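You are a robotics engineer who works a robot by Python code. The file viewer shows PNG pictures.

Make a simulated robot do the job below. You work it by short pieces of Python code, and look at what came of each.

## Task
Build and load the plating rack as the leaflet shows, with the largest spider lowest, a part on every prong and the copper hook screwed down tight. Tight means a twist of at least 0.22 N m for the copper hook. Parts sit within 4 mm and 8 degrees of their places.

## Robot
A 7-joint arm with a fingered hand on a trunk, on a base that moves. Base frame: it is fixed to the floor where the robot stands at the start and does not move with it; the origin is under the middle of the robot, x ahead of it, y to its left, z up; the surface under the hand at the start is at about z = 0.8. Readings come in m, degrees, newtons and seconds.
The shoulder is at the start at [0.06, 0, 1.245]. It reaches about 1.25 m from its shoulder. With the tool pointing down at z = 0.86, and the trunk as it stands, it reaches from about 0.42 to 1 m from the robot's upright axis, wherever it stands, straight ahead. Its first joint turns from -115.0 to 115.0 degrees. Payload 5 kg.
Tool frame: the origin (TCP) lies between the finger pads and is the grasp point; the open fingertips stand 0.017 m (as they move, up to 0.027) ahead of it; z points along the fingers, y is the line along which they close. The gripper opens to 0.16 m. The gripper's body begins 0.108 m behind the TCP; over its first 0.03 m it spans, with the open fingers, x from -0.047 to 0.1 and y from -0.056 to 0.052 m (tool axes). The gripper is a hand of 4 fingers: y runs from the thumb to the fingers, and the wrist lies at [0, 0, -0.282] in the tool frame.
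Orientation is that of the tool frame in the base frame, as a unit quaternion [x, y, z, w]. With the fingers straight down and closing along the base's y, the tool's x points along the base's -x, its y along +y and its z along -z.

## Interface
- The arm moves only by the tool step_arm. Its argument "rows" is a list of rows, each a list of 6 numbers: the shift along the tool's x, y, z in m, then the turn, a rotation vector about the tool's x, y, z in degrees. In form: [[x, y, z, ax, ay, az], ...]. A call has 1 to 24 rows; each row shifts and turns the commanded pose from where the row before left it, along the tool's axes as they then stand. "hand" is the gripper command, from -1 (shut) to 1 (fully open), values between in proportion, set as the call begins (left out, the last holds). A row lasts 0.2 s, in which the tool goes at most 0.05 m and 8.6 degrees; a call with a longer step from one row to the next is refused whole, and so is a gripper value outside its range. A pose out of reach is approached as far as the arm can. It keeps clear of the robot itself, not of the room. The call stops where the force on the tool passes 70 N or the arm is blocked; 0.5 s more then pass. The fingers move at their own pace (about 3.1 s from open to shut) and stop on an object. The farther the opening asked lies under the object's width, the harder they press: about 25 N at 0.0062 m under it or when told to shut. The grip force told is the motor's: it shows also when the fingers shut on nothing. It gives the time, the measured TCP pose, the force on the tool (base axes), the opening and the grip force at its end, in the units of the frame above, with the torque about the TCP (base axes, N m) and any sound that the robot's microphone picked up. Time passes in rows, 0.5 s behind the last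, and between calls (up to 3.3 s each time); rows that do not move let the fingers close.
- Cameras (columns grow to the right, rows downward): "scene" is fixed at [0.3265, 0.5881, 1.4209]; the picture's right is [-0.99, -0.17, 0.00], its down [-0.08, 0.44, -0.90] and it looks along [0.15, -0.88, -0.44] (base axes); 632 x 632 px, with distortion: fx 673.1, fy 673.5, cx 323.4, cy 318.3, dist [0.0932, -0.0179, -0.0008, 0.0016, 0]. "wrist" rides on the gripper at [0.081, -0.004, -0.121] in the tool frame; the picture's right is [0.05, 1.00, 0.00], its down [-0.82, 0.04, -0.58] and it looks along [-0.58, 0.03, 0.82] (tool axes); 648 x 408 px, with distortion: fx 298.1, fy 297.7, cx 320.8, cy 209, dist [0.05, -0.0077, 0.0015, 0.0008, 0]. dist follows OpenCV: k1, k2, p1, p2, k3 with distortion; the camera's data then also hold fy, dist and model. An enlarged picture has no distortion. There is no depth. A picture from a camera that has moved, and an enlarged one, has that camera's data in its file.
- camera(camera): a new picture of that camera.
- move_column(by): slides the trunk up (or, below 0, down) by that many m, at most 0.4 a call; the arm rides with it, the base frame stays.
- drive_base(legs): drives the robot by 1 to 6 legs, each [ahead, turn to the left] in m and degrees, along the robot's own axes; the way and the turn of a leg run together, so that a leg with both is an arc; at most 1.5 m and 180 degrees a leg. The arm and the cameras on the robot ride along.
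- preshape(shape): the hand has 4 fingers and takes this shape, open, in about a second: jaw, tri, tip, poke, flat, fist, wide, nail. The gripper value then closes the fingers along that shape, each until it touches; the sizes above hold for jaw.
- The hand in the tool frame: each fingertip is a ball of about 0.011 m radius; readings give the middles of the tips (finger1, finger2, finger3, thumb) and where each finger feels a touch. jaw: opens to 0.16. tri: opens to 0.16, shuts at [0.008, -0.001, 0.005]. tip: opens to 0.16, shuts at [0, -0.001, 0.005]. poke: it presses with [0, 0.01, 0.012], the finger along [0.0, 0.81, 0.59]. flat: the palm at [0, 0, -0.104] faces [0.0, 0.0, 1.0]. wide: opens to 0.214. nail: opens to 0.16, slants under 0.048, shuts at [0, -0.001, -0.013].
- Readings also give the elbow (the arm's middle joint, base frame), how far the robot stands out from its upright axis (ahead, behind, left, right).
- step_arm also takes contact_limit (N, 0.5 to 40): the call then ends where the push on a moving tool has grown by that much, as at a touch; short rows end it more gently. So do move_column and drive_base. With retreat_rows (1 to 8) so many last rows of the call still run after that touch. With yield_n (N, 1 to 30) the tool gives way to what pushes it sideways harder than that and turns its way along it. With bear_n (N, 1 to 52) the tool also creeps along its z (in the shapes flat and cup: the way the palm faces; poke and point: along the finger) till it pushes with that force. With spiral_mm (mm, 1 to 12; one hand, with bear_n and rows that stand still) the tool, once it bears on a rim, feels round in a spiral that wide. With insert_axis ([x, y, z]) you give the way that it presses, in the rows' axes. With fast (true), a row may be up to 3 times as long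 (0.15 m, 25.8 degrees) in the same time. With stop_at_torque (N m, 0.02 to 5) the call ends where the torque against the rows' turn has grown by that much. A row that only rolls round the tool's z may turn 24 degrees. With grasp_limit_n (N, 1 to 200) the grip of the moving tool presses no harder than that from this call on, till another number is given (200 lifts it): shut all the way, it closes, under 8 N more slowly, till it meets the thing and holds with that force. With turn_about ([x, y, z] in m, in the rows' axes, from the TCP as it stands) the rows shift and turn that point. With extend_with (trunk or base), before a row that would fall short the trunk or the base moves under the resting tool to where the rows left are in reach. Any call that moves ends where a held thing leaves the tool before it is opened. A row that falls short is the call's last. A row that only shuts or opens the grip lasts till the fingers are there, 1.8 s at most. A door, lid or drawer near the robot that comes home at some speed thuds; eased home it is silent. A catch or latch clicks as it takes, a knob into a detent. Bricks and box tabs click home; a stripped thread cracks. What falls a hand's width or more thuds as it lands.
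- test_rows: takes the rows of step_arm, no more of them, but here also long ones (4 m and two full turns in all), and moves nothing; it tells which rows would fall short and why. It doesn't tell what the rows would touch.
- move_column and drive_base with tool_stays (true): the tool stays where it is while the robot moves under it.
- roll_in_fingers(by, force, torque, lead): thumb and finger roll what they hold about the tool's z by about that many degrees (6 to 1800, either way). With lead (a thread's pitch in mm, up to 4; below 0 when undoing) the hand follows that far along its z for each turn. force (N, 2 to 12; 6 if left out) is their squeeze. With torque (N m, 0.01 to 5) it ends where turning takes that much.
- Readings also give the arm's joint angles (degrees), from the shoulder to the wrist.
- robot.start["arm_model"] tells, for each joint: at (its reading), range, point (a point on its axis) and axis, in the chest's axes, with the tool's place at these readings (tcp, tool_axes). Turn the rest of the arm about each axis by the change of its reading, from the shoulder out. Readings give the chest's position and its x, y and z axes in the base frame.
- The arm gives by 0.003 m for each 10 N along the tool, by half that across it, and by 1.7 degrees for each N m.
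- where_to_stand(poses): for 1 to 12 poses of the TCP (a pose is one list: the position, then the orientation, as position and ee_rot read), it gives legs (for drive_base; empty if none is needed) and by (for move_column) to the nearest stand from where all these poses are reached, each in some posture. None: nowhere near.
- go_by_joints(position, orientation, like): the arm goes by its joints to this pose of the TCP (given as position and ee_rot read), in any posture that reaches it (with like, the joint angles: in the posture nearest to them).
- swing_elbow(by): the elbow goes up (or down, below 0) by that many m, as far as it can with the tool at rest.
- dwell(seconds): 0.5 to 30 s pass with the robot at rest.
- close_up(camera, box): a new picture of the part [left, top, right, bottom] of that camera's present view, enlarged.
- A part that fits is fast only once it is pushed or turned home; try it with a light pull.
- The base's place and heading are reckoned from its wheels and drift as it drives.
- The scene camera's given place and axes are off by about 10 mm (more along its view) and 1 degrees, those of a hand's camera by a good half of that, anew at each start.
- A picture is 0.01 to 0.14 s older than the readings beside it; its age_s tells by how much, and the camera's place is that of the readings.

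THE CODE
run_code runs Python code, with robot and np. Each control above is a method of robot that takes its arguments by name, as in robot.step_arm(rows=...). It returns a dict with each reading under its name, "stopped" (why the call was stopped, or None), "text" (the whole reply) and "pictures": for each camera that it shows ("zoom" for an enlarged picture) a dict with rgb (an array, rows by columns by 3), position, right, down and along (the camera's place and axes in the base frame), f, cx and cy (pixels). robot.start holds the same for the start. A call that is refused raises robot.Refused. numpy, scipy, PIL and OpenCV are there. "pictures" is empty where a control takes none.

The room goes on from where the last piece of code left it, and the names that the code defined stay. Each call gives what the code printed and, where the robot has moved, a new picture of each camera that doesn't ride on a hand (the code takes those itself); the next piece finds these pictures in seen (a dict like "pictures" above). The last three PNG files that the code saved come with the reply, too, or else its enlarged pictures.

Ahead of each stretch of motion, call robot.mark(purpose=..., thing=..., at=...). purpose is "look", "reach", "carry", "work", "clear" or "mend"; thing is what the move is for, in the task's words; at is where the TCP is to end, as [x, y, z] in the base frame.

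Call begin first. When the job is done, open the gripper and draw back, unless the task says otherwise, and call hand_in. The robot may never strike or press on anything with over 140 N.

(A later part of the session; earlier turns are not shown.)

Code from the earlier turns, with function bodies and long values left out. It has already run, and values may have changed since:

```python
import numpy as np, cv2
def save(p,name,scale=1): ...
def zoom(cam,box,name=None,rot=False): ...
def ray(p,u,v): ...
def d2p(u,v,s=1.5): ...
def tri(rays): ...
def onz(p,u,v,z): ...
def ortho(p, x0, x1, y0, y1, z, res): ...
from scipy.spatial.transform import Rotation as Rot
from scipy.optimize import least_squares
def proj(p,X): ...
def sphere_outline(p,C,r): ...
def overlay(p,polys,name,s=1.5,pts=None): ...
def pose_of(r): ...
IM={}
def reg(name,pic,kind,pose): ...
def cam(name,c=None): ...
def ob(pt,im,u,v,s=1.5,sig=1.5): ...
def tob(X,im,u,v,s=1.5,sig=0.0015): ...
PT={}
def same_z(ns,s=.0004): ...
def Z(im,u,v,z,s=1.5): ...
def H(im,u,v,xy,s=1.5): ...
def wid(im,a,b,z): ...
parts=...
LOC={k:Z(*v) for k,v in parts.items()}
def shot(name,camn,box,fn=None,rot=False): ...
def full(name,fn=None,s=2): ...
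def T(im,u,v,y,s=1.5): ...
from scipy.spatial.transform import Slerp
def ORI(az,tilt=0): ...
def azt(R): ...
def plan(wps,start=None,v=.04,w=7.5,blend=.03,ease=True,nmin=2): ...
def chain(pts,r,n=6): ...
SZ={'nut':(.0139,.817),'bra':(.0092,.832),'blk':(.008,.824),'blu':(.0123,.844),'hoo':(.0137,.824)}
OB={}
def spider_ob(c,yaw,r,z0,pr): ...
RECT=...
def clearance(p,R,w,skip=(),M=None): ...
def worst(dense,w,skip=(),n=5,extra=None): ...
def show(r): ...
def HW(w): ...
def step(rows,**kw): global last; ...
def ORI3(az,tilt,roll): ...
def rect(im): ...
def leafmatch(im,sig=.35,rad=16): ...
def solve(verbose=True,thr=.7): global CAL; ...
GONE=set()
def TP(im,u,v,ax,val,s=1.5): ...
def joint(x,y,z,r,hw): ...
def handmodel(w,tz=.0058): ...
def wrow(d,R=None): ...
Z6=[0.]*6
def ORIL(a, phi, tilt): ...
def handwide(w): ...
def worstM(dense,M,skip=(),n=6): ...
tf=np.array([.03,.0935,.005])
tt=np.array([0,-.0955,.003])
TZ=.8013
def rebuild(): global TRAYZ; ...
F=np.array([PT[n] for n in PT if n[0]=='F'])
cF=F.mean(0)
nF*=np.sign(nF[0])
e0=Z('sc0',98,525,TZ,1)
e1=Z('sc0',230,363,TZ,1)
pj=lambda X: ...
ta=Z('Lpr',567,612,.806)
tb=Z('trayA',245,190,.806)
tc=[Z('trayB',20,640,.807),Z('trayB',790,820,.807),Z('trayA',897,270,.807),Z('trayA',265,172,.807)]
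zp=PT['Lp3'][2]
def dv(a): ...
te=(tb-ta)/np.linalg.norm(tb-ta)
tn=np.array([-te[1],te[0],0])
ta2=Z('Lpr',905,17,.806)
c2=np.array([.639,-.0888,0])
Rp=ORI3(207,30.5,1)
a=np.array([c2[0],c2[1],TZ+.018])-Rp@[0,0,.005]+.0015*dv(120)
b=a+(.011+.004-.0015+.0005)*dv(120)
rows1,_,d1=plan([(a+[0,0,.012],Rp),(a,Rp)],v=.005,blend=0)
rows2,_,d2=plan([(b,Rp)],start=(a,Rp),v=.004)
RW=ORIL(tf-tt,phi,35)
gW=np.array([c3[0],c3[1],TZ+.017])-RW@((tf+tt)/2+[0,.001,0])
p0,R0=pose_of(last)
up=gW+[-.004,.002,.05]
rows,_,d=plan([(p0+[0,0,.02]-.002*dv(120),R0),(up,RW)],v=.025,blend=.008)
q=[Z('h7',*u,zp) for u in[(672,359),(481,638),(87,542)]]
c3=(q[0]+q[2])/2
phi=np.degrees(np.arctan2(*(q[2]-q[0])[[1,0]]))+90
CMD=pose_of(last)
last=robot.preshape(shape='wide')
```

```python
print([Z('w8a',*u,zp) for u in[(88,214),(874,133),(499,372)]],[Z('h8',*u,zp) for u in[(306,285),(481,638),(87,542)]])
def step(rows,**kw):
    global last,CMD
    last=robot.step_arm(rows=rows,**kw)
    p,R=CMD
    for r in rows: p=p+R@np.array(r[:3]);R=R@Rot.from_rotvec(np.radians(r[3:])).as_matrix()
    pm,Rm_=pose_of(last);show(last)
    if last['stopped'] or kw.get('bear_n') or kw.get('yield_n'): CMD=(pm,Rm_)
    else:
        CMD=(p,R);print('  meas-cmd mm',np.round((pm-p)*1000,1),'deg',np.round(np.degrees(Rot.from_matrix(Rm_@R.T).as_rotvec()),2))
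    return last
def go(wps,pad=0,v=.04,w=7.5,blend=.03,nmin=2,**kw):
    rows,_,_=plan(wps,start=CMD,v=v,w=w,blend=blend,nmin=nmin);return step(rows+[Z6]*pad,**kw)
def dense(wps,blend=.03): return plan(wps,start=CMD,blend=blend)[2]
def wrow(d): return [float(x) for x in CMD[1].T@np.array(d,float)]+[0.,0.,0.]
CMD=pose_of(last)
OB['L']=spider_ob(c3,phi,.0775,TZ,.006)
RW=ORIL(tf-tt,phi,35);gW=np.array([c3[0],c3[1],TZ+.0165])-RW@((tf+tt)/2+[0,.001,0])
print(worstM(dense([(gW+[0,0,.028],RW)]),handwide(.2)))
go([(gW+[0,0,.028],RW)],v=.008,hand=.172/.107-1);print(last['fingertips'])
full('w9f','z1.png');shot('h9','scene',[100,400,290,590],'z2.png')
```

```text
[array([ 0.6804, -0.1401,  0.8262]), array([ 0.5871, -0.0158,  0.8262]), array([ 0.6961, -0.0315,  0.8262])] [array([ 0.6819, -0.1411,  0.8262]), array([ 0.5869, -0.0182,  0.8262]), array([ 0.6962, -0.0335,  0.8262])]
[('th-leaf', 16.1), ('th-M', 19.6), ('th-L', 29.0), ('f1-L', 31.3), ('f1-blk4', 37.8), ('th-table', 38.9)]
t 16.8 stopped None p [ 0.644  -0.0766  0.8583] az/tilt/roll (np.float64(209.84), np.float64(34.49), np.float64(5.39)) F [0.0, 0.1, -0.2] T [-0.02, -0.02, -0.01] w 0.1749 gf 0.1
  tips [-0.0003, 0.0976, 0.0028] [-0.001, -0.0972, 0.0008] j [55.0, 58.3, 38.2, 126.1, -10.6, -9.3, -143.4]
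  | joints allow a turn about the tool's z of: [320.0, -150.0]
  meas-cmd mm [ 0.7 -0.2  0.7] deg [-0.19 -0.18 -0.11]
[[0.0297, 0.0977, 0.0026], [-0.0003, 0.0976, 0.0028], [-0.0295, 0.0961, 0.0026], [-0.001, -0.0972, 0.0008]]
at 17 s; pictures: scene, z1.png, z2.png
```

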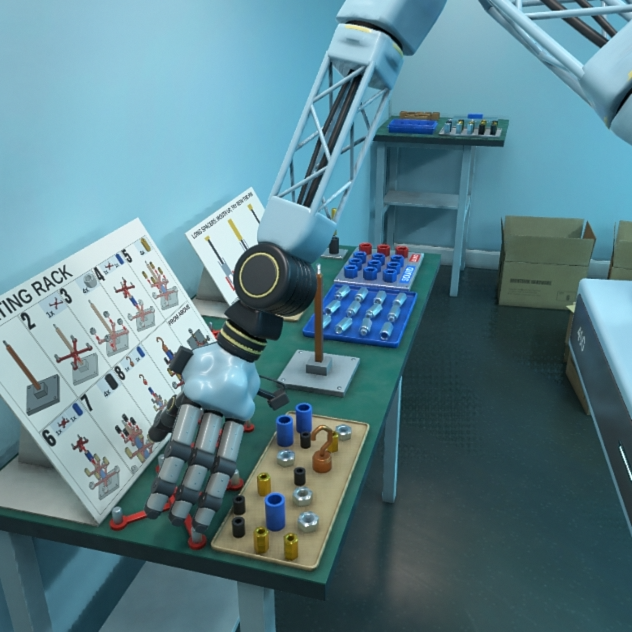

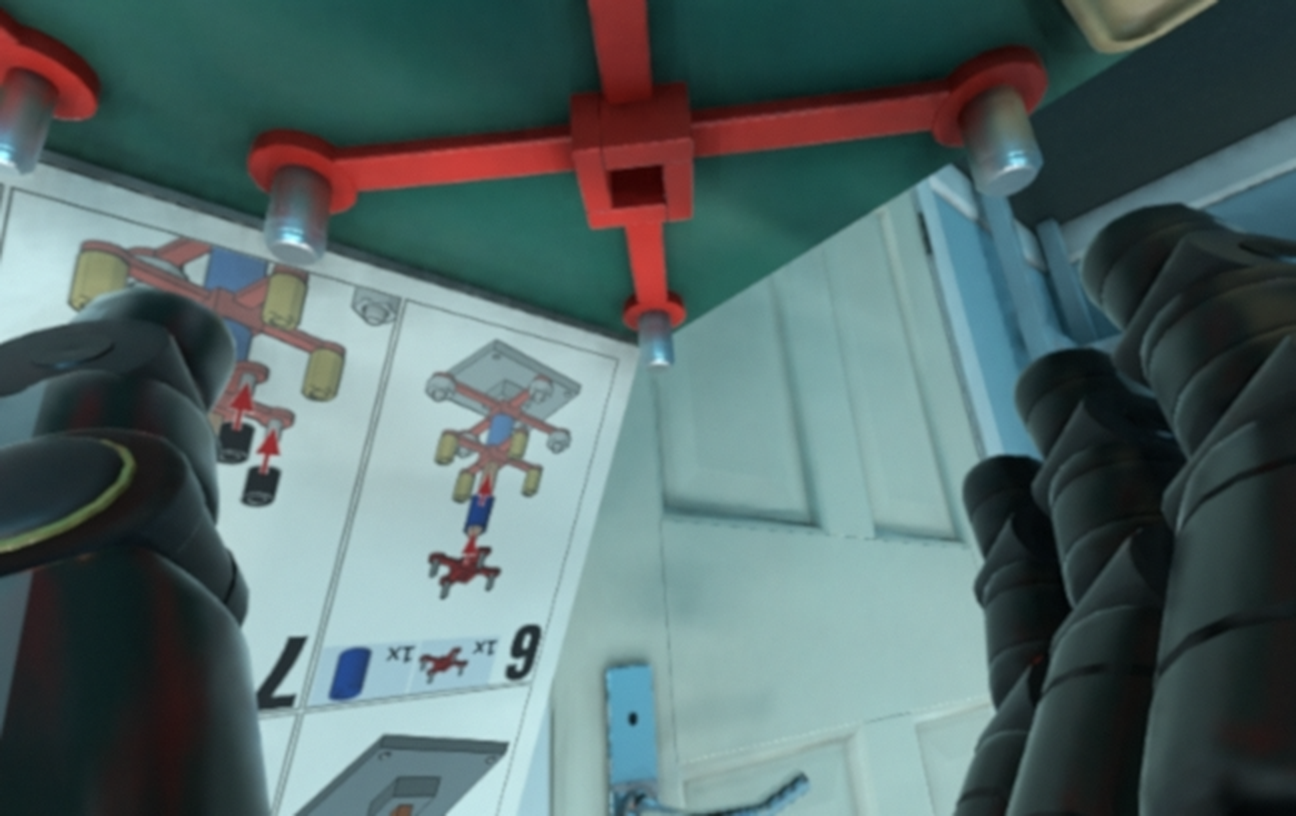

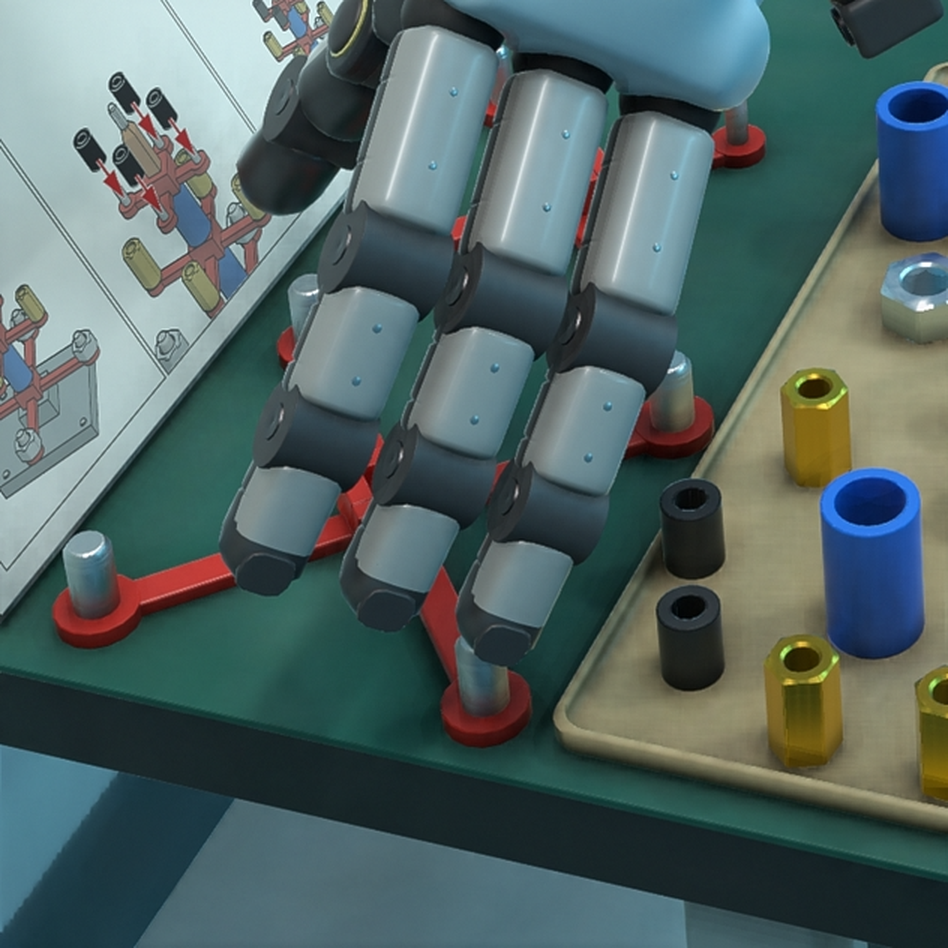

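```python
shot('w9a','wrist',[110,10,560,200],'z1.png')
pp,RR=pose_of(last);tp=np.array(last['fingertips'])@RR.T+pp;print(tp)
overlay(cam('w9f'),[sphere_outline(cam('w9f'),t,r) for t,r in zip(tp,(.011,.011,.011,.013))],'z2.png',2)
overlay(cam('h9'),[sphere_outline(cam('h9'),t,r) for t,r in zip(tp,(.011,.011,.011,.013))],'z3.png')
```

```text
[[ 0.5748 -0.0021  0.8485]
 [ 0.5971  0.0088  0.8653]
 [ 0.6194  0.018   0.8819]
 [ 0.6933 -0.1599  0.8491]]
at 17 s; pictures: z1.png, z2.png, z3.png
```

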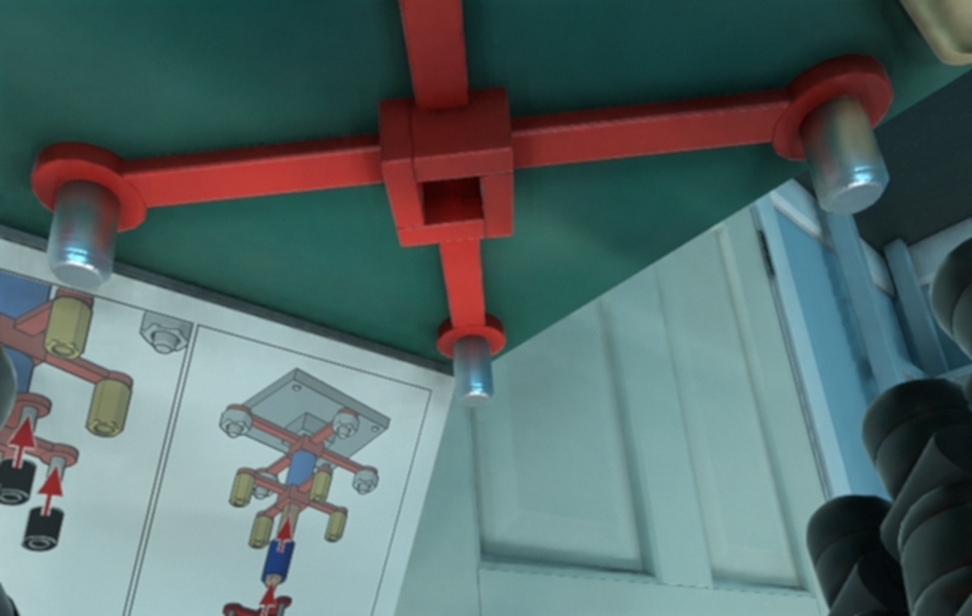

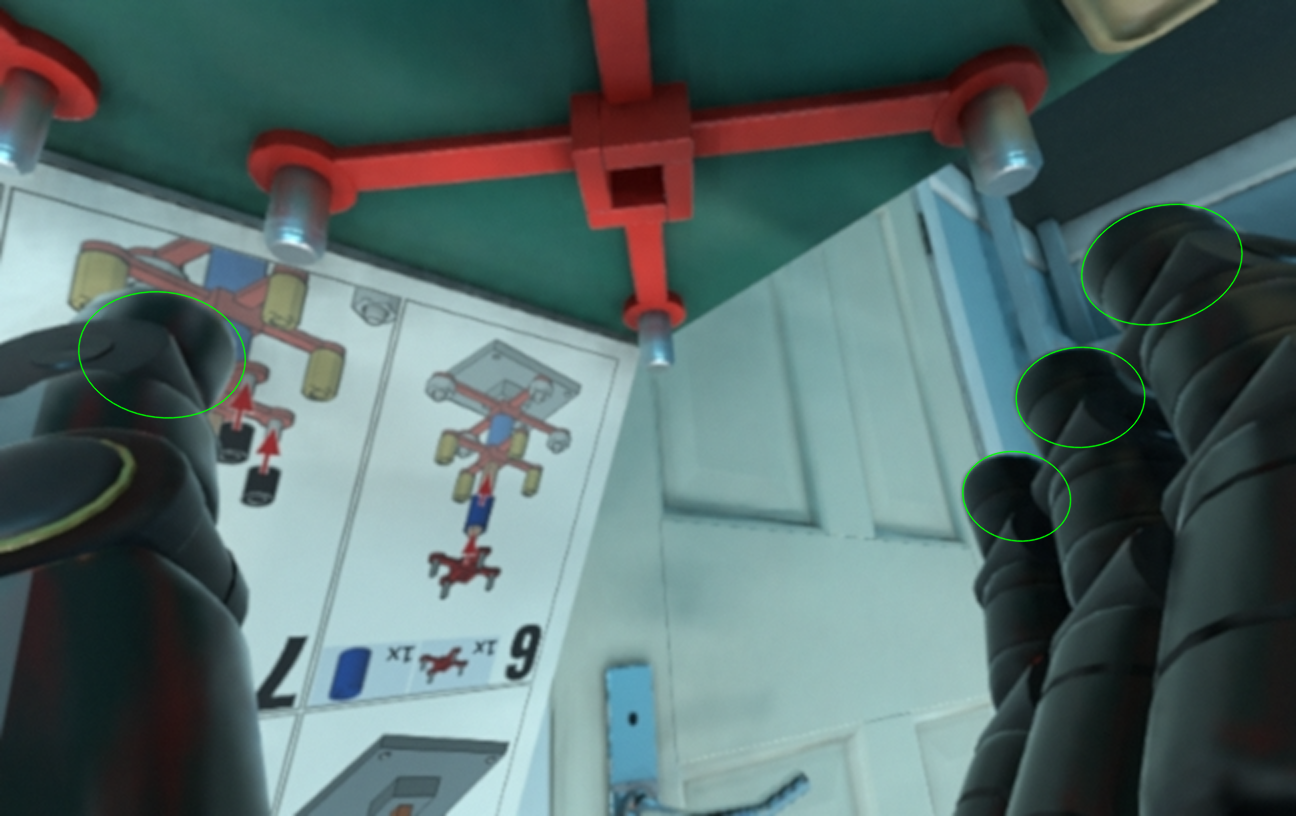

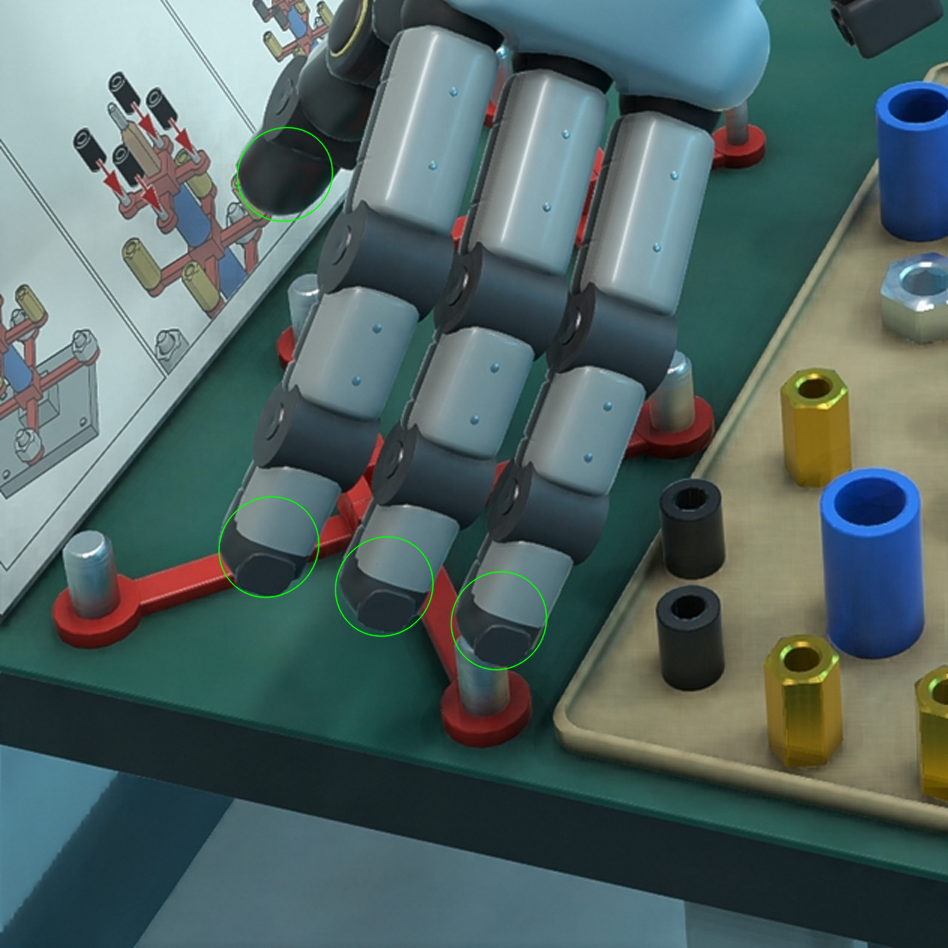

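```python
def fit_rigid(obs,x0,free_tilt=False,prior=None):
    # obs: (image, model point, u, v); x0: [x,y,z,yaw deg]
    def mk(x): return x[:3],(Rot.from_rotvec(np.radians([x[4],x[5],0]))*Rot.from_euler('z',x[3],degrees=True)).as_matrix()
    C={o[0]:cam(o[0]) for o in obs}
    def res(x):
        p,R=mk(x);r=[]
        for o in obs:
            im,M,u,v=o[:4];r+=list((proj(C[im],p+R@np.array(M))[0]-d2p(u,v,o[4] if len(o)>4 else 1.5))/1.2)
        r+=list(x[4:]/(10 if free_tilt else .1))
        if prior is not None: r+=list(np.atleast_1d(prior(x)))
        return r
    s=least_squares(res,np.r_[x0,0,0],x_scale=[.001]*3+[1]*3)
    sd=np.sqrt(np.diag(np.linalg.inv(s.jac.T@s.jac)))
    print('fit',np.round(s.x[:3],4),'yaw,tx,ty',np.round(s.x[3:],2),'sd',np.round(sd[:3]*1000,2),np.round(sd[3:],2),'rms',round(float(np.sqrt(np.mean(s.fun**2))),2))
    return s.x,mk(s.x)
RLs=.0775;HP=.0248;HB=.0123;HH=.0158
# model x toward the camera side, model y = x turned +90 (thumb side)
def sp_obs(im,r,thumb=None,fing=None,far=None,near=None,nl=None,nr=None,fl=None,fr=None,s=1.5):
    o=[]
    for q,M in((thumb,[0,r,HP]),(fing,[0,-r,HP]),(far,[-r,0,HP]),(near,[r,0,HP]),(nl,[HB,HB,HH]),(nr,[HB,-HB,HH]),(fl,[-HB,HB,HH]),(fr,[-HB,-HB,HH])):
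        if q is not None: o.append((im,M,q[0],q[1],s))
    return o
x,_=fit_rigid(sp_obs('w9a',RLs,(78,277),(856,197),(476,402),None,(382,161),(514,145),(401,247),(514,235)),[*c3[:2],TZ,217])
x8,_=fit_rigid(sp_obs('w8a',RLs,(88,214),(874,133),(499,372),None,(392,94),(526,75),(417,192),(530,181)),[*c3[:2],TZ,217])
c4=(x[:3]+x8[:3])/2;phi=(x[3]+x8[3])/2-90
tf=np.array([.03,.0935,.0045]);tt=np.array([-.0003,-.0952,.0025])
RW=ORIL(tf-tt,phi,35);gW=np.array([x[0],x[1],TZ+.016])-RW@((tf+tt)/2+[0,.001,0])
OB['L']=spider_ob(x,phi,.0775,TZ,.006);print(gW,worstM(dense([(gW,RW)]),handwide(.172)))
```

```text
fit [ 0.6337 -0.0795  0.8006] yaw,tx,ty [217.16  -0.02  -0.06] sd [0.29 0.23 0.3 ] [0.21 0.1  0.1 ] rms 0.7
fit [ 0.6334 -0.0784  0.8018] yaw,tx,ty [216.98   0.01  -0.01] sd [0.29 0.23 0.36] [0.2 0.1 0.1] rms 0.63
[ 0.6432 -0.0755  0.8285] [('th-L', 0.7), ('f1-L', 1.2), ('th-leaf', 2.5), ('th-table', 3.7), ('f1-rim', 4.8), ('f1-table', 6.6)]
at 17 s; pictures: none, as the robot has not moved
```

```python
def gom(wps,pad=0,v=.04,w=7.5,blend=.03,nmin=2,**kw):
    rows,_,_=plan(wps,start=pose_of(last),v=v,w=w,blend=blend,nmin=nmin);return step(rows+[Z6]*pad,**kw)
gW=np.array([x[0],x[1],x[2]+.0165])-RW@((tf+tt)/2+[0,.001,0])
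gom([(gW,RW)],v=.008);print(last['fingertips'])
full('w10f','z1.png');shot('h10','scene',[100,400,290,590],'z2.png')
```

```text
t 18.4 stopped None p [ 0.6415 -0.0753  0.827 ] az/tilt/roll (np.float64(209.86), np.float64(34.23), np.float64(5.94)) F [-2.0, 0.2, 1.7] T [-0.14, -0.05, -0.13] w 0.1716 gf 0.1
  tips [-0.0003, 0.0976, 0.0028] [-0.0002, -0.0994, 0.0012] j [53.9, 61.6, 36.4, 124.8, -11.9, -10.8, -143.4]
  | touch: [-, -, -, [-0.0078, -0.1104, 0.0099]]
  | joints allow a turn about the tool's z of: [290.0, -150.0]
  meas-cmd mm [-0.9 -0.1 -0.6] deg [-0.07  0.07 -0.15]
[[0.0302, 0.0963, 0.0029], [-0.0003, 0.0976, 0.0028], [-0.0297, 0.0971, 0.0026], [-0.0002, -0.0994, 0.0012]]
at 18 s; pictures: scene, z1.png, z2.png
```

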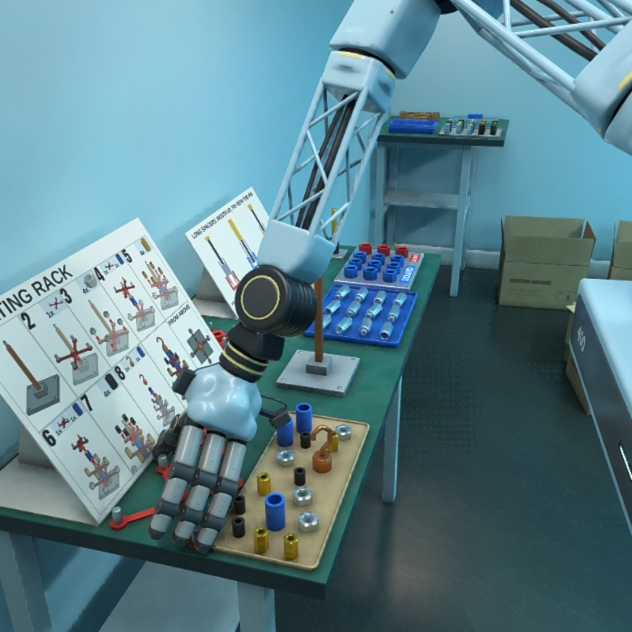

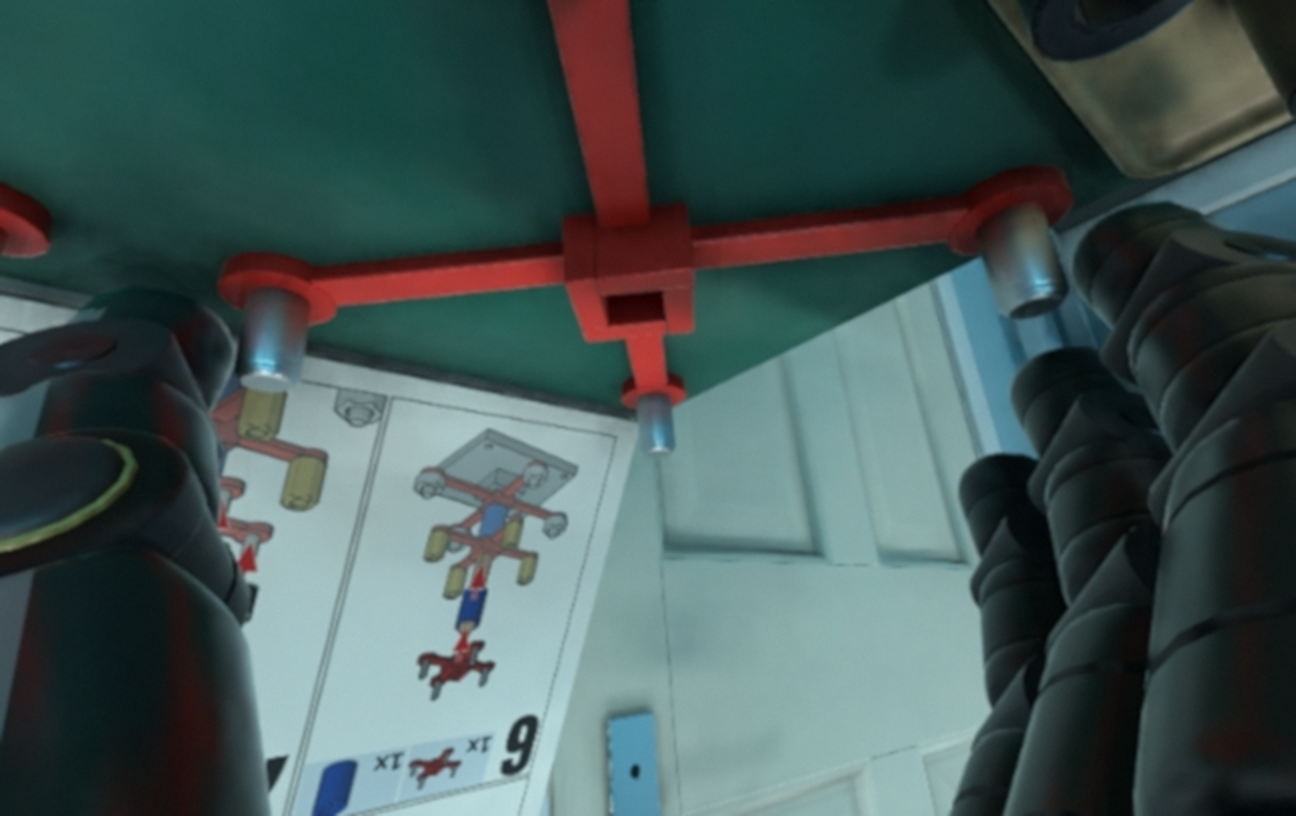

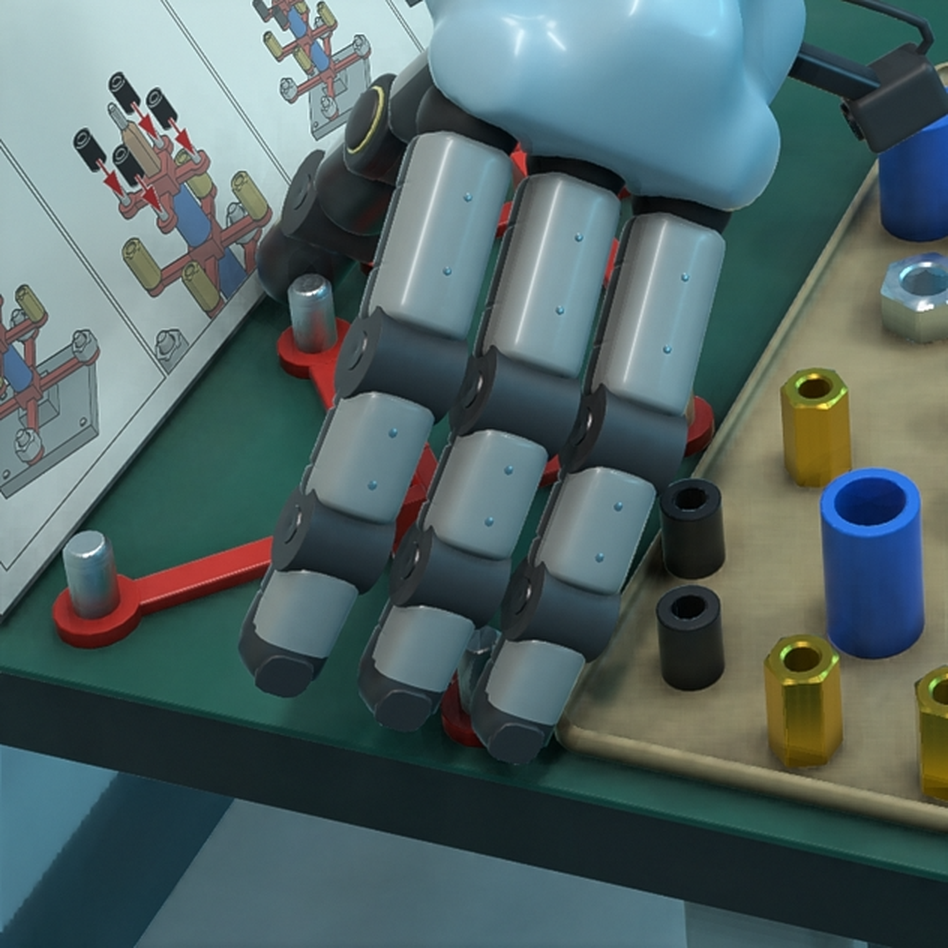

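```python
step([wrow([0,0,.0005]),Z6,Z6,Z6],hand=.157/.107-1,grasp_limit_n=9);print(last['fingertips'])
full('w11f','z1.png');shot('h11','scene',[100,400,290,590],'z2.png')
```

```text
t 19.9 stopped None p [ 0.6421 -0.0758  0.828 ] az/tilt/roll (np.float64(209.68), np.float64(34.18), np.float64(5.76)) F [0.2, -2.5, 0.8] T [-0.16, -0.07, -0.13] w 0.1592 gf 9.4
  tips [0.0002, 0.0879, 0.0076] [-0.001, -0.0925, 0.0038] j [53.8, 61.4, 36.3, 124.9, -11.8, -10.9, -143.4]
  | mean force: [-0.3, -2.05, 1.47]
  | touch: [[0.0272, 0.0837, 0.0017], -, -, [-0.0006, -0.0798, -0.002]]
  | joints allow a turn about the tool's z of: [290.0, -150.0]
  meas-cmd mm [-0.3 -0.6 -0.1] deg [-0.25  0.03 -0.32]
[[0.0299, 0.0928, 0.005], [0.0002, 0.0879, 0.0076], [-0.03, 0.0812, 0.0085], [-0.001, -0.0925, 0.0038]]
at 20 s; pictures: scene, z1.png, z2.png
```

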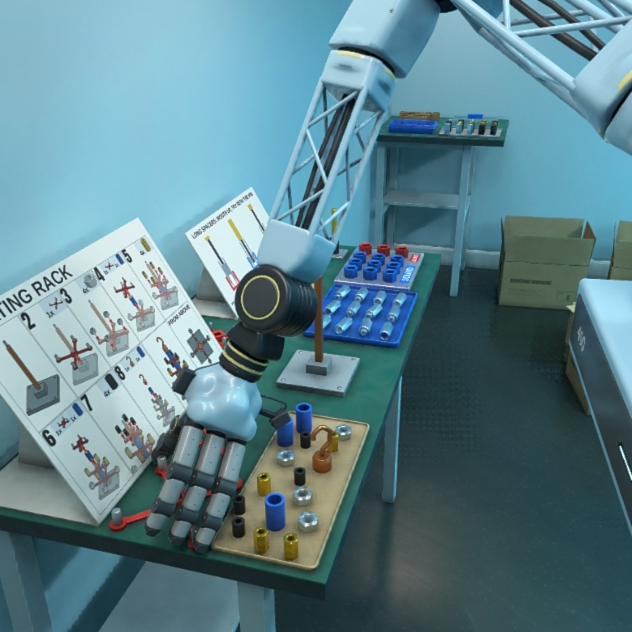

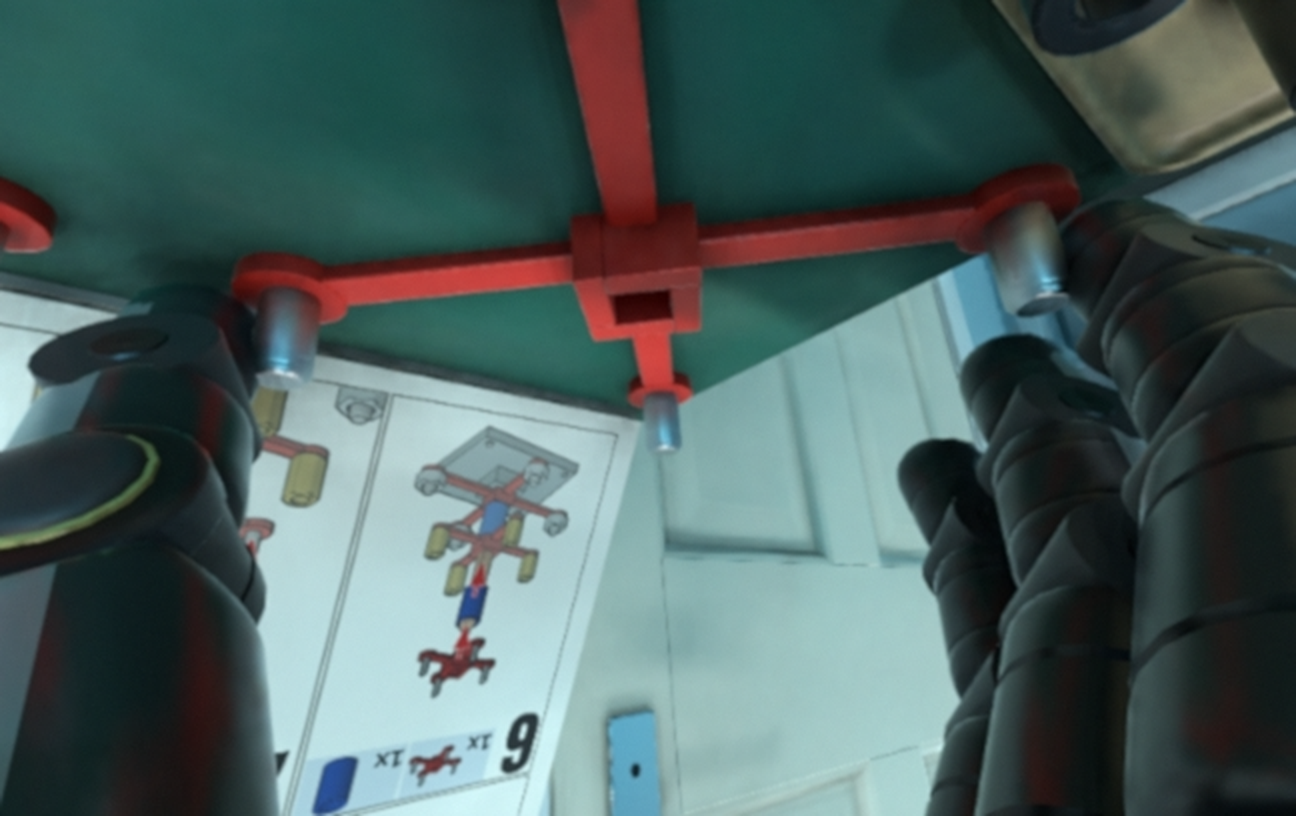

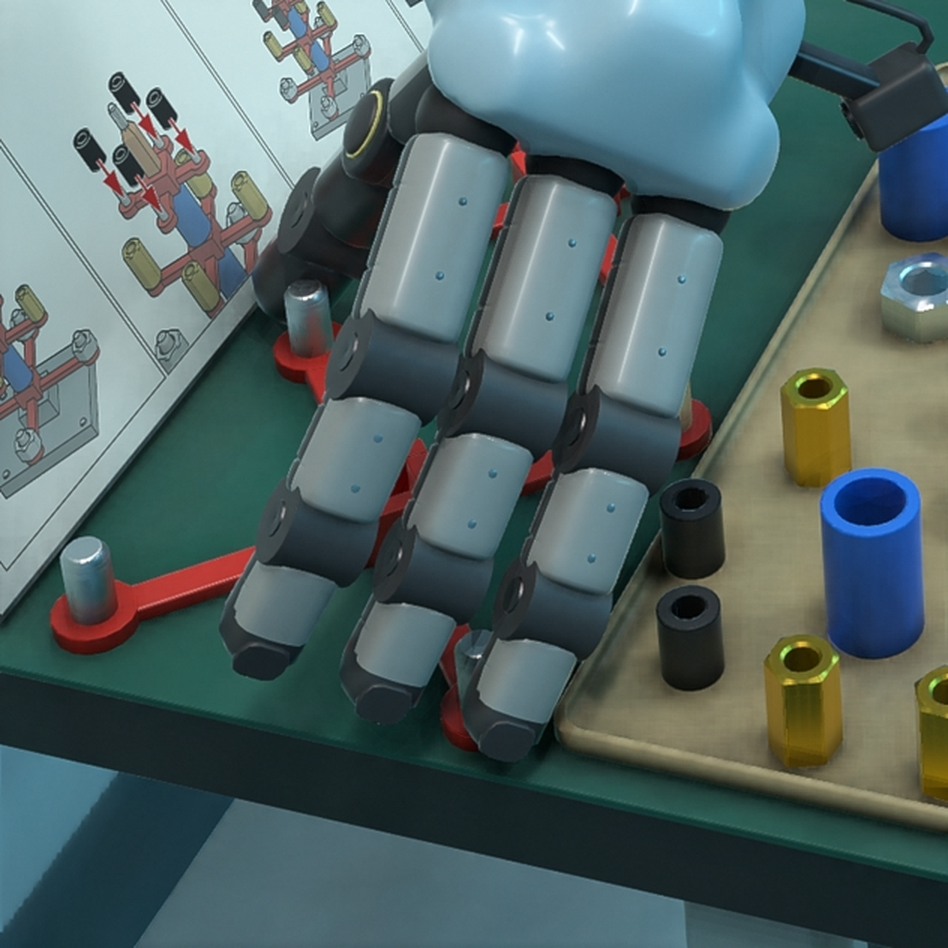

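```python
robot.mark(purpose='carry',thing='largest spider',at=[0.525,-0.434,0.86])
step([wrow([0,0,d]) for d in(.002,.003,.004,.003)]+[Z6]*2);print(last['fingertips'])
shot('w12a','wrist',[100,50,560,250],'z1.png');shot('h12','scene',[100,400,290,590],'z2.png')
```

```text
t 21.4 stopped None p [ 0.6435 -0.0751  0.8395] az/tilt/roll (np.float64(210.27), np.float64(34.38), np.float64(6.28)) F [-0.2, 0.4, -1.7] T [0.01, -0.01, 0.01] w 0.1596 gf 9.0
  tips [0.0002, 0.0879, 0.0076] [-0.0009, -0.0922, 0.0048] j [54.7, 60.4, 37.5, 125.1, -12.2, -9.3, -142.8]
  | mean force: [-0.01, 0.12, -1.37]
  | touch: [[0.0273, 0.0852, 0.0009], -, -, [-0.0009, -0.0799, -0.0008]]
  | joints allow a turn about the tool's z of: [300.0, -150.0]
  meas-cmd mm [ 1.1  0.1 -0.6] deg [0.32 0.09 0.24]
[[0.0299, 0.0928, 0.005], [0.0002, 0.0879, 0.0076], [-0.03, 0.0812, 0.0085], [-0.0009, -0.0922, 0.0048]]
at 21 s; pictures: scene, z1.png, z2.png
```

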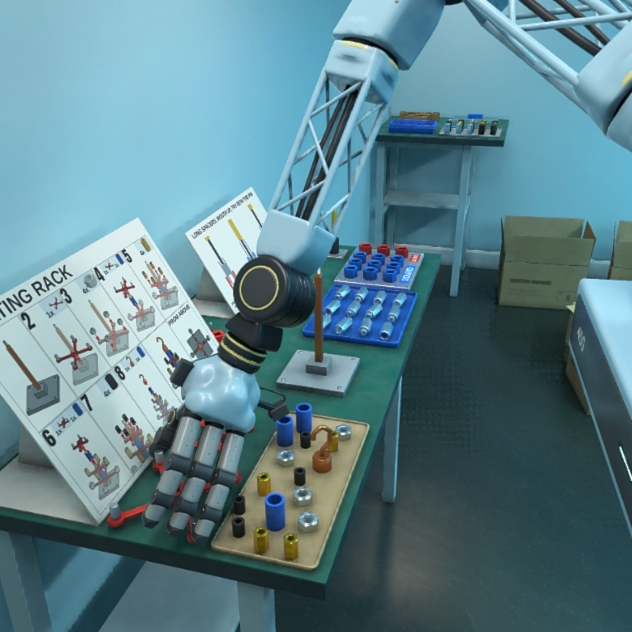

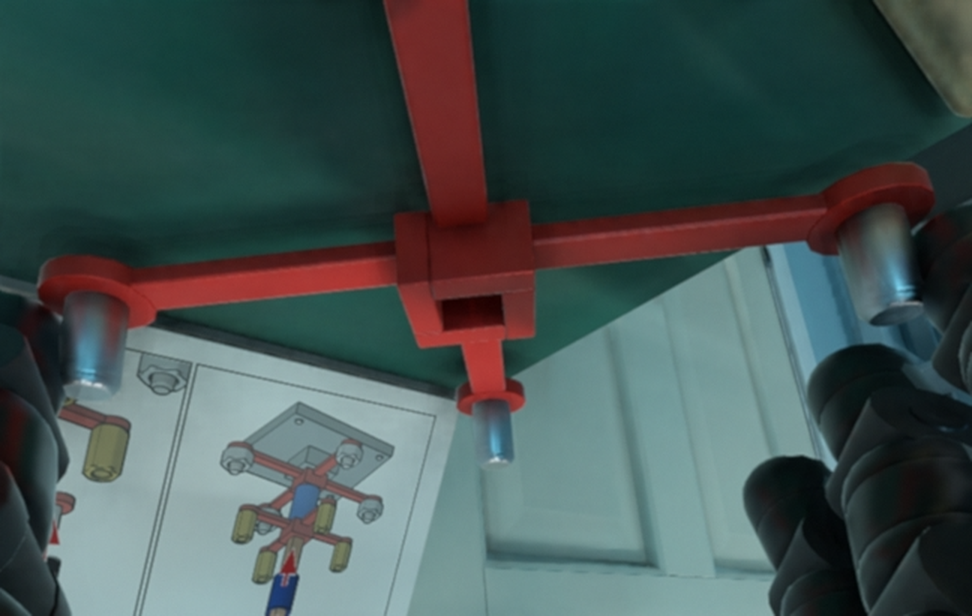

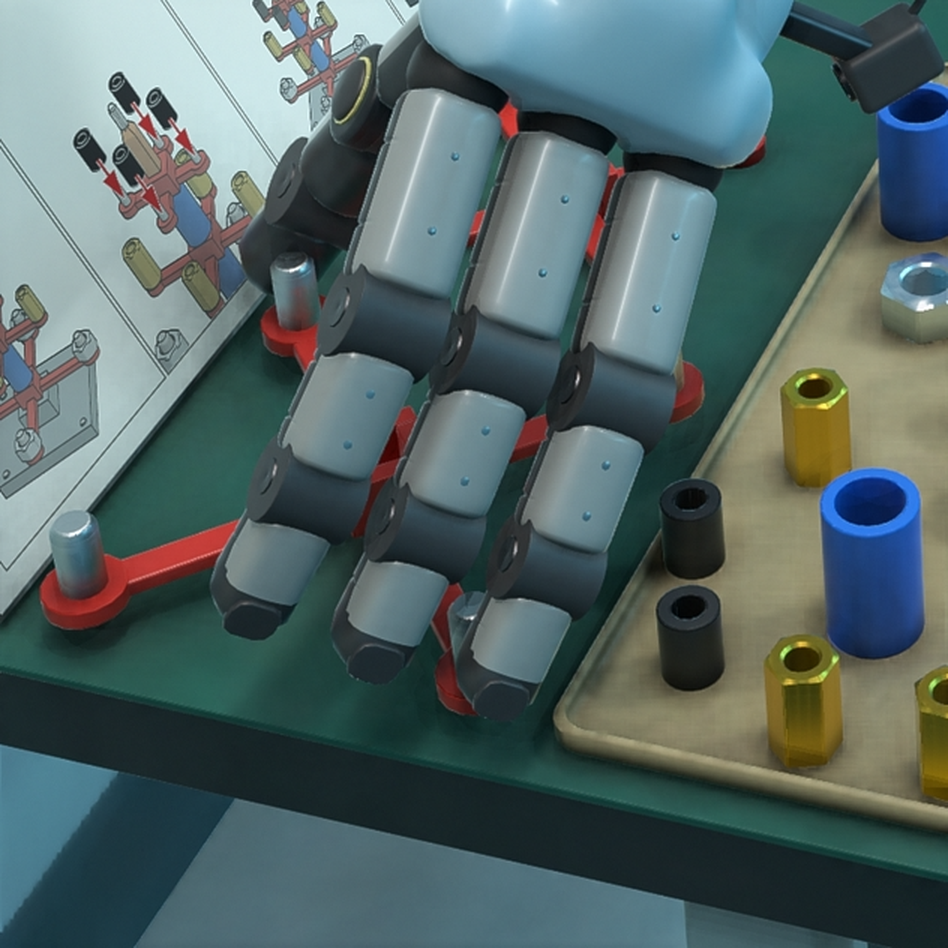

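```python
shot('w12b','wrist',[100,50,560,250],'z1.png')
def flow(a,b,pts,s=1.5):
    ga=cv2.cvtColor(IM[a]['pic']['rgb'],cv2.COLOR_RGB2GRAY);gb=cv2.cvtColor(IM[b]['pic']['rgb'],cv2.COLOR_RGB2GRAY)
    p=np.array([d2p(*q,s) for q in pts],np.float32).reshape(-1,1,2)
    q,_,_=cv2.calcOpticalFlowPyrLK(ga,gb,p,None,winSize=(25,25),maxLevel=2);return (q-p)[:,0]*s
print(flow('w12a','w12b',[(90,370),(890,300),(470,310),(494,440),(300,440)]))
x,(ps,Rs)=fit_rigid(sp_obs('w12a',RLs,(88,394),(897,314),(497,462),None,(398,285),(534,270),(419,349),(536,336)),[*c3[:2],TZ,217],free_tilt=True)
pp,RR=pose_of(last);inT=(RR.T@(ps-pp),RR.T@Rs);print(inT[0])
sd=[PT['screwNL']-PT['screwFL'],PT['shoulderNR']-PT['shoulderNL']];print([np.degrees(np.arctan2(d[1],d[0])) for d in sd])
pl=[Z('mast',*q,PT['screwNL'][2]-.001) for q in [(239,785),(595,838),(684,658),(351,613)]];print(np.mean(pl,0),[round(np.degrees(np.arctan2(*(pl[i]-pl[i-1])[[1,0]]))%90,2) for i in range(4)])
```

```text
[[-0.0634 -0.0561]
 [ 0.04    0.1054]
 [-0.0957 -0.0084]
 [-0.0233 -0.3066]
 [ 0.1438 -0.0312]]
fit [ 0.6335 -0.0754  0.8124] yaw,tx,ty [218.35  -0.43   1.44] sd [0.33 0.27 0.23] [0.27 0.31 0.35] rms 0.6
[0.0228 0.0018 0.0176]
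[np.float64(84.14207794271779), np.float64(172.4791303131348)]
[ 0.5132 -0.4344  0.8126] [np.float64(84.09), np.float64(83.93), np.float64(84.18), np.float64(84.14)]
at 21 s; pictures: z1.png
```

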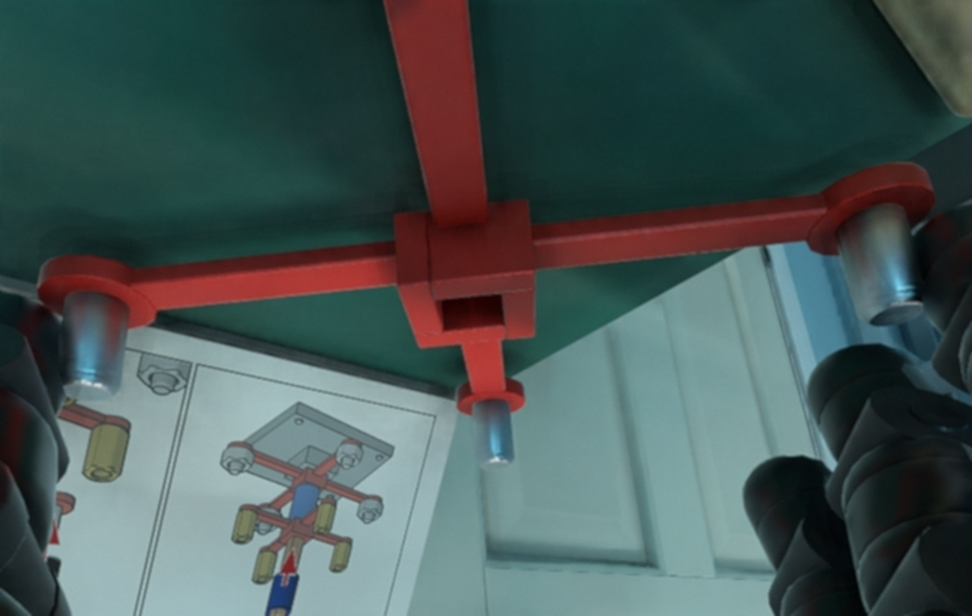

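```python
def RZ(a): return Rot.from_euler('z',a,degrees=True).as_matrix()
def tool_for(pobj,Robj,inT):
    R=Robj@inT[1].T;return np.array(pobj)-R@inT[0],R
def held_spider(inT,r):
    o=[]
    for k in range(4):
        d=dv(90*k)
        for t in np.arange(0,r,.01): o.append([*(inT[0]+inT[1]@(t*d+[0,0,.004])),.005])
        o.append([*(inT[0]+inT[1]@(r*d+[0,0,.01])),.012])
    return np.array(o)
MYAW=174.1;MT=np.array([.5127,-.4337,PT['top'][2]])
OB.pop('L');GONE.add('L')
pa,Ra=tool_for(MT+[0,0,.014],RZ(MYAW),inT)
p0,R0=CMD
sl=Slerp([0,1],Rot.from_matrix([R0,Ra]))
wps=[(p0+[-.01,-.005,.09],sl([.1]).as_matrix()[0]),(np.array([.565,-.25,pa[2]+.012]),sl([.65]).as_matrix()[0]),(pa,Ra)]
M=handwide(.165);M['held']=held_spider(inT,RLs)
print(worstM(dense(wps,.06),M,n=8),azt(Ra))
rows,_,_=plan(wps,start=CMD,v=.035,blend=.06);print(len(rows),robot.test_rows(rows=rows)['text'])
print(robot.test_rows(rows=rows+[[*(Ra.T@[0,0,-.195]),0,0,0]])['text'])
```

```text
[('held-table', 7.9), ('th-leaf', 9.2), ('held-rim', 9.8), ('f1-rim', 12.8), ('held-mast', 13.0), ('th-table', 13.8), ('th-M', 15.0), ('held-leaf', 15.8)] (np.float64(166.17), np.float64(35.87), np.float64(5.92))
16 every row is in reach
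fingertips at the last pose, as now bent (base frame): [[0.523, -0.344, 1.04], [0.546, -0.357, 1.054], [0.568, -0.37, 1.071], [0.502, -0.53, 1.038]]
every row is in reach
fingertips at the last pose, as now bent (base frame): [[0.522, -0.343, 0.845], [0.546, -0.357, 0.859], [0.568, -0.369, 0.876], [0.502, -0.53, 0.843]]
at 21 s; pictures: scene
```

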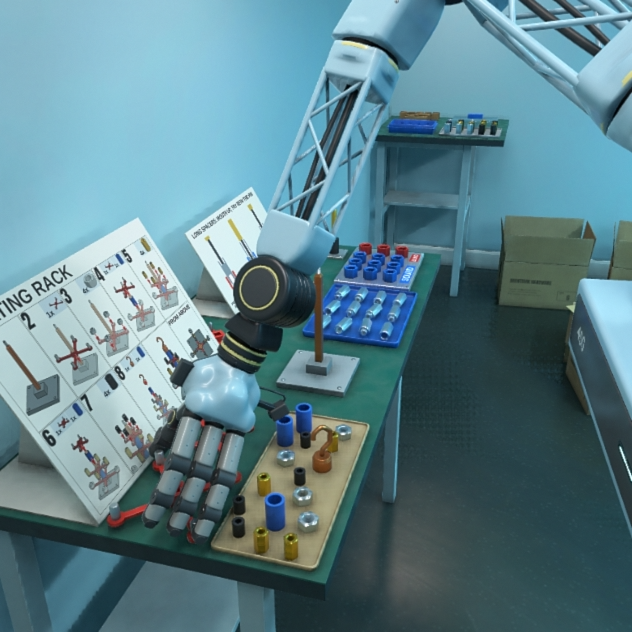

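```python
step(rows);print(last['fingertips'])
shot('w13a','wrist',[100,30,560,250],'z1.png');shot('h13','scene',[255,210,385,340],'z2.png');full('w13f','z3.png')
```

```text
t 23.2 stopped stopped in row 7: the held thing left the tool; the commanded pose is now the measured one p [ 0.6077 -0.1474  0.982 ] az/tilt/roll (np.float64(196.2), np.float64(34.5), np.float64(5.95)) F [-0.4, 0.2, -0.1] T [-0.01, 0.06, -0.02] w 0.1572 gf 0.0
  tips [0.0001, 0.0882, 0.006] [-0.0006, -0.0907, 0.0043] j [68.9, 42.2, 46.8, 134.5, -7.5, -5.6, -132.5]
  | joints allow a turn about the tool's z of: [360.0, -110.0]
  | stopped in row 7: the held thing left the tool; the commanded pose is now the measured one
[[0.0305, 0.0881, 0.0071], [0.0001, 0.0882, 0.006], [-0.0302, 0.0891, 0.007], [-0.0006, -0.0907, 0.0043]]
at 23 s; pictures: scene, z1.png, z2.png, z3.png
```

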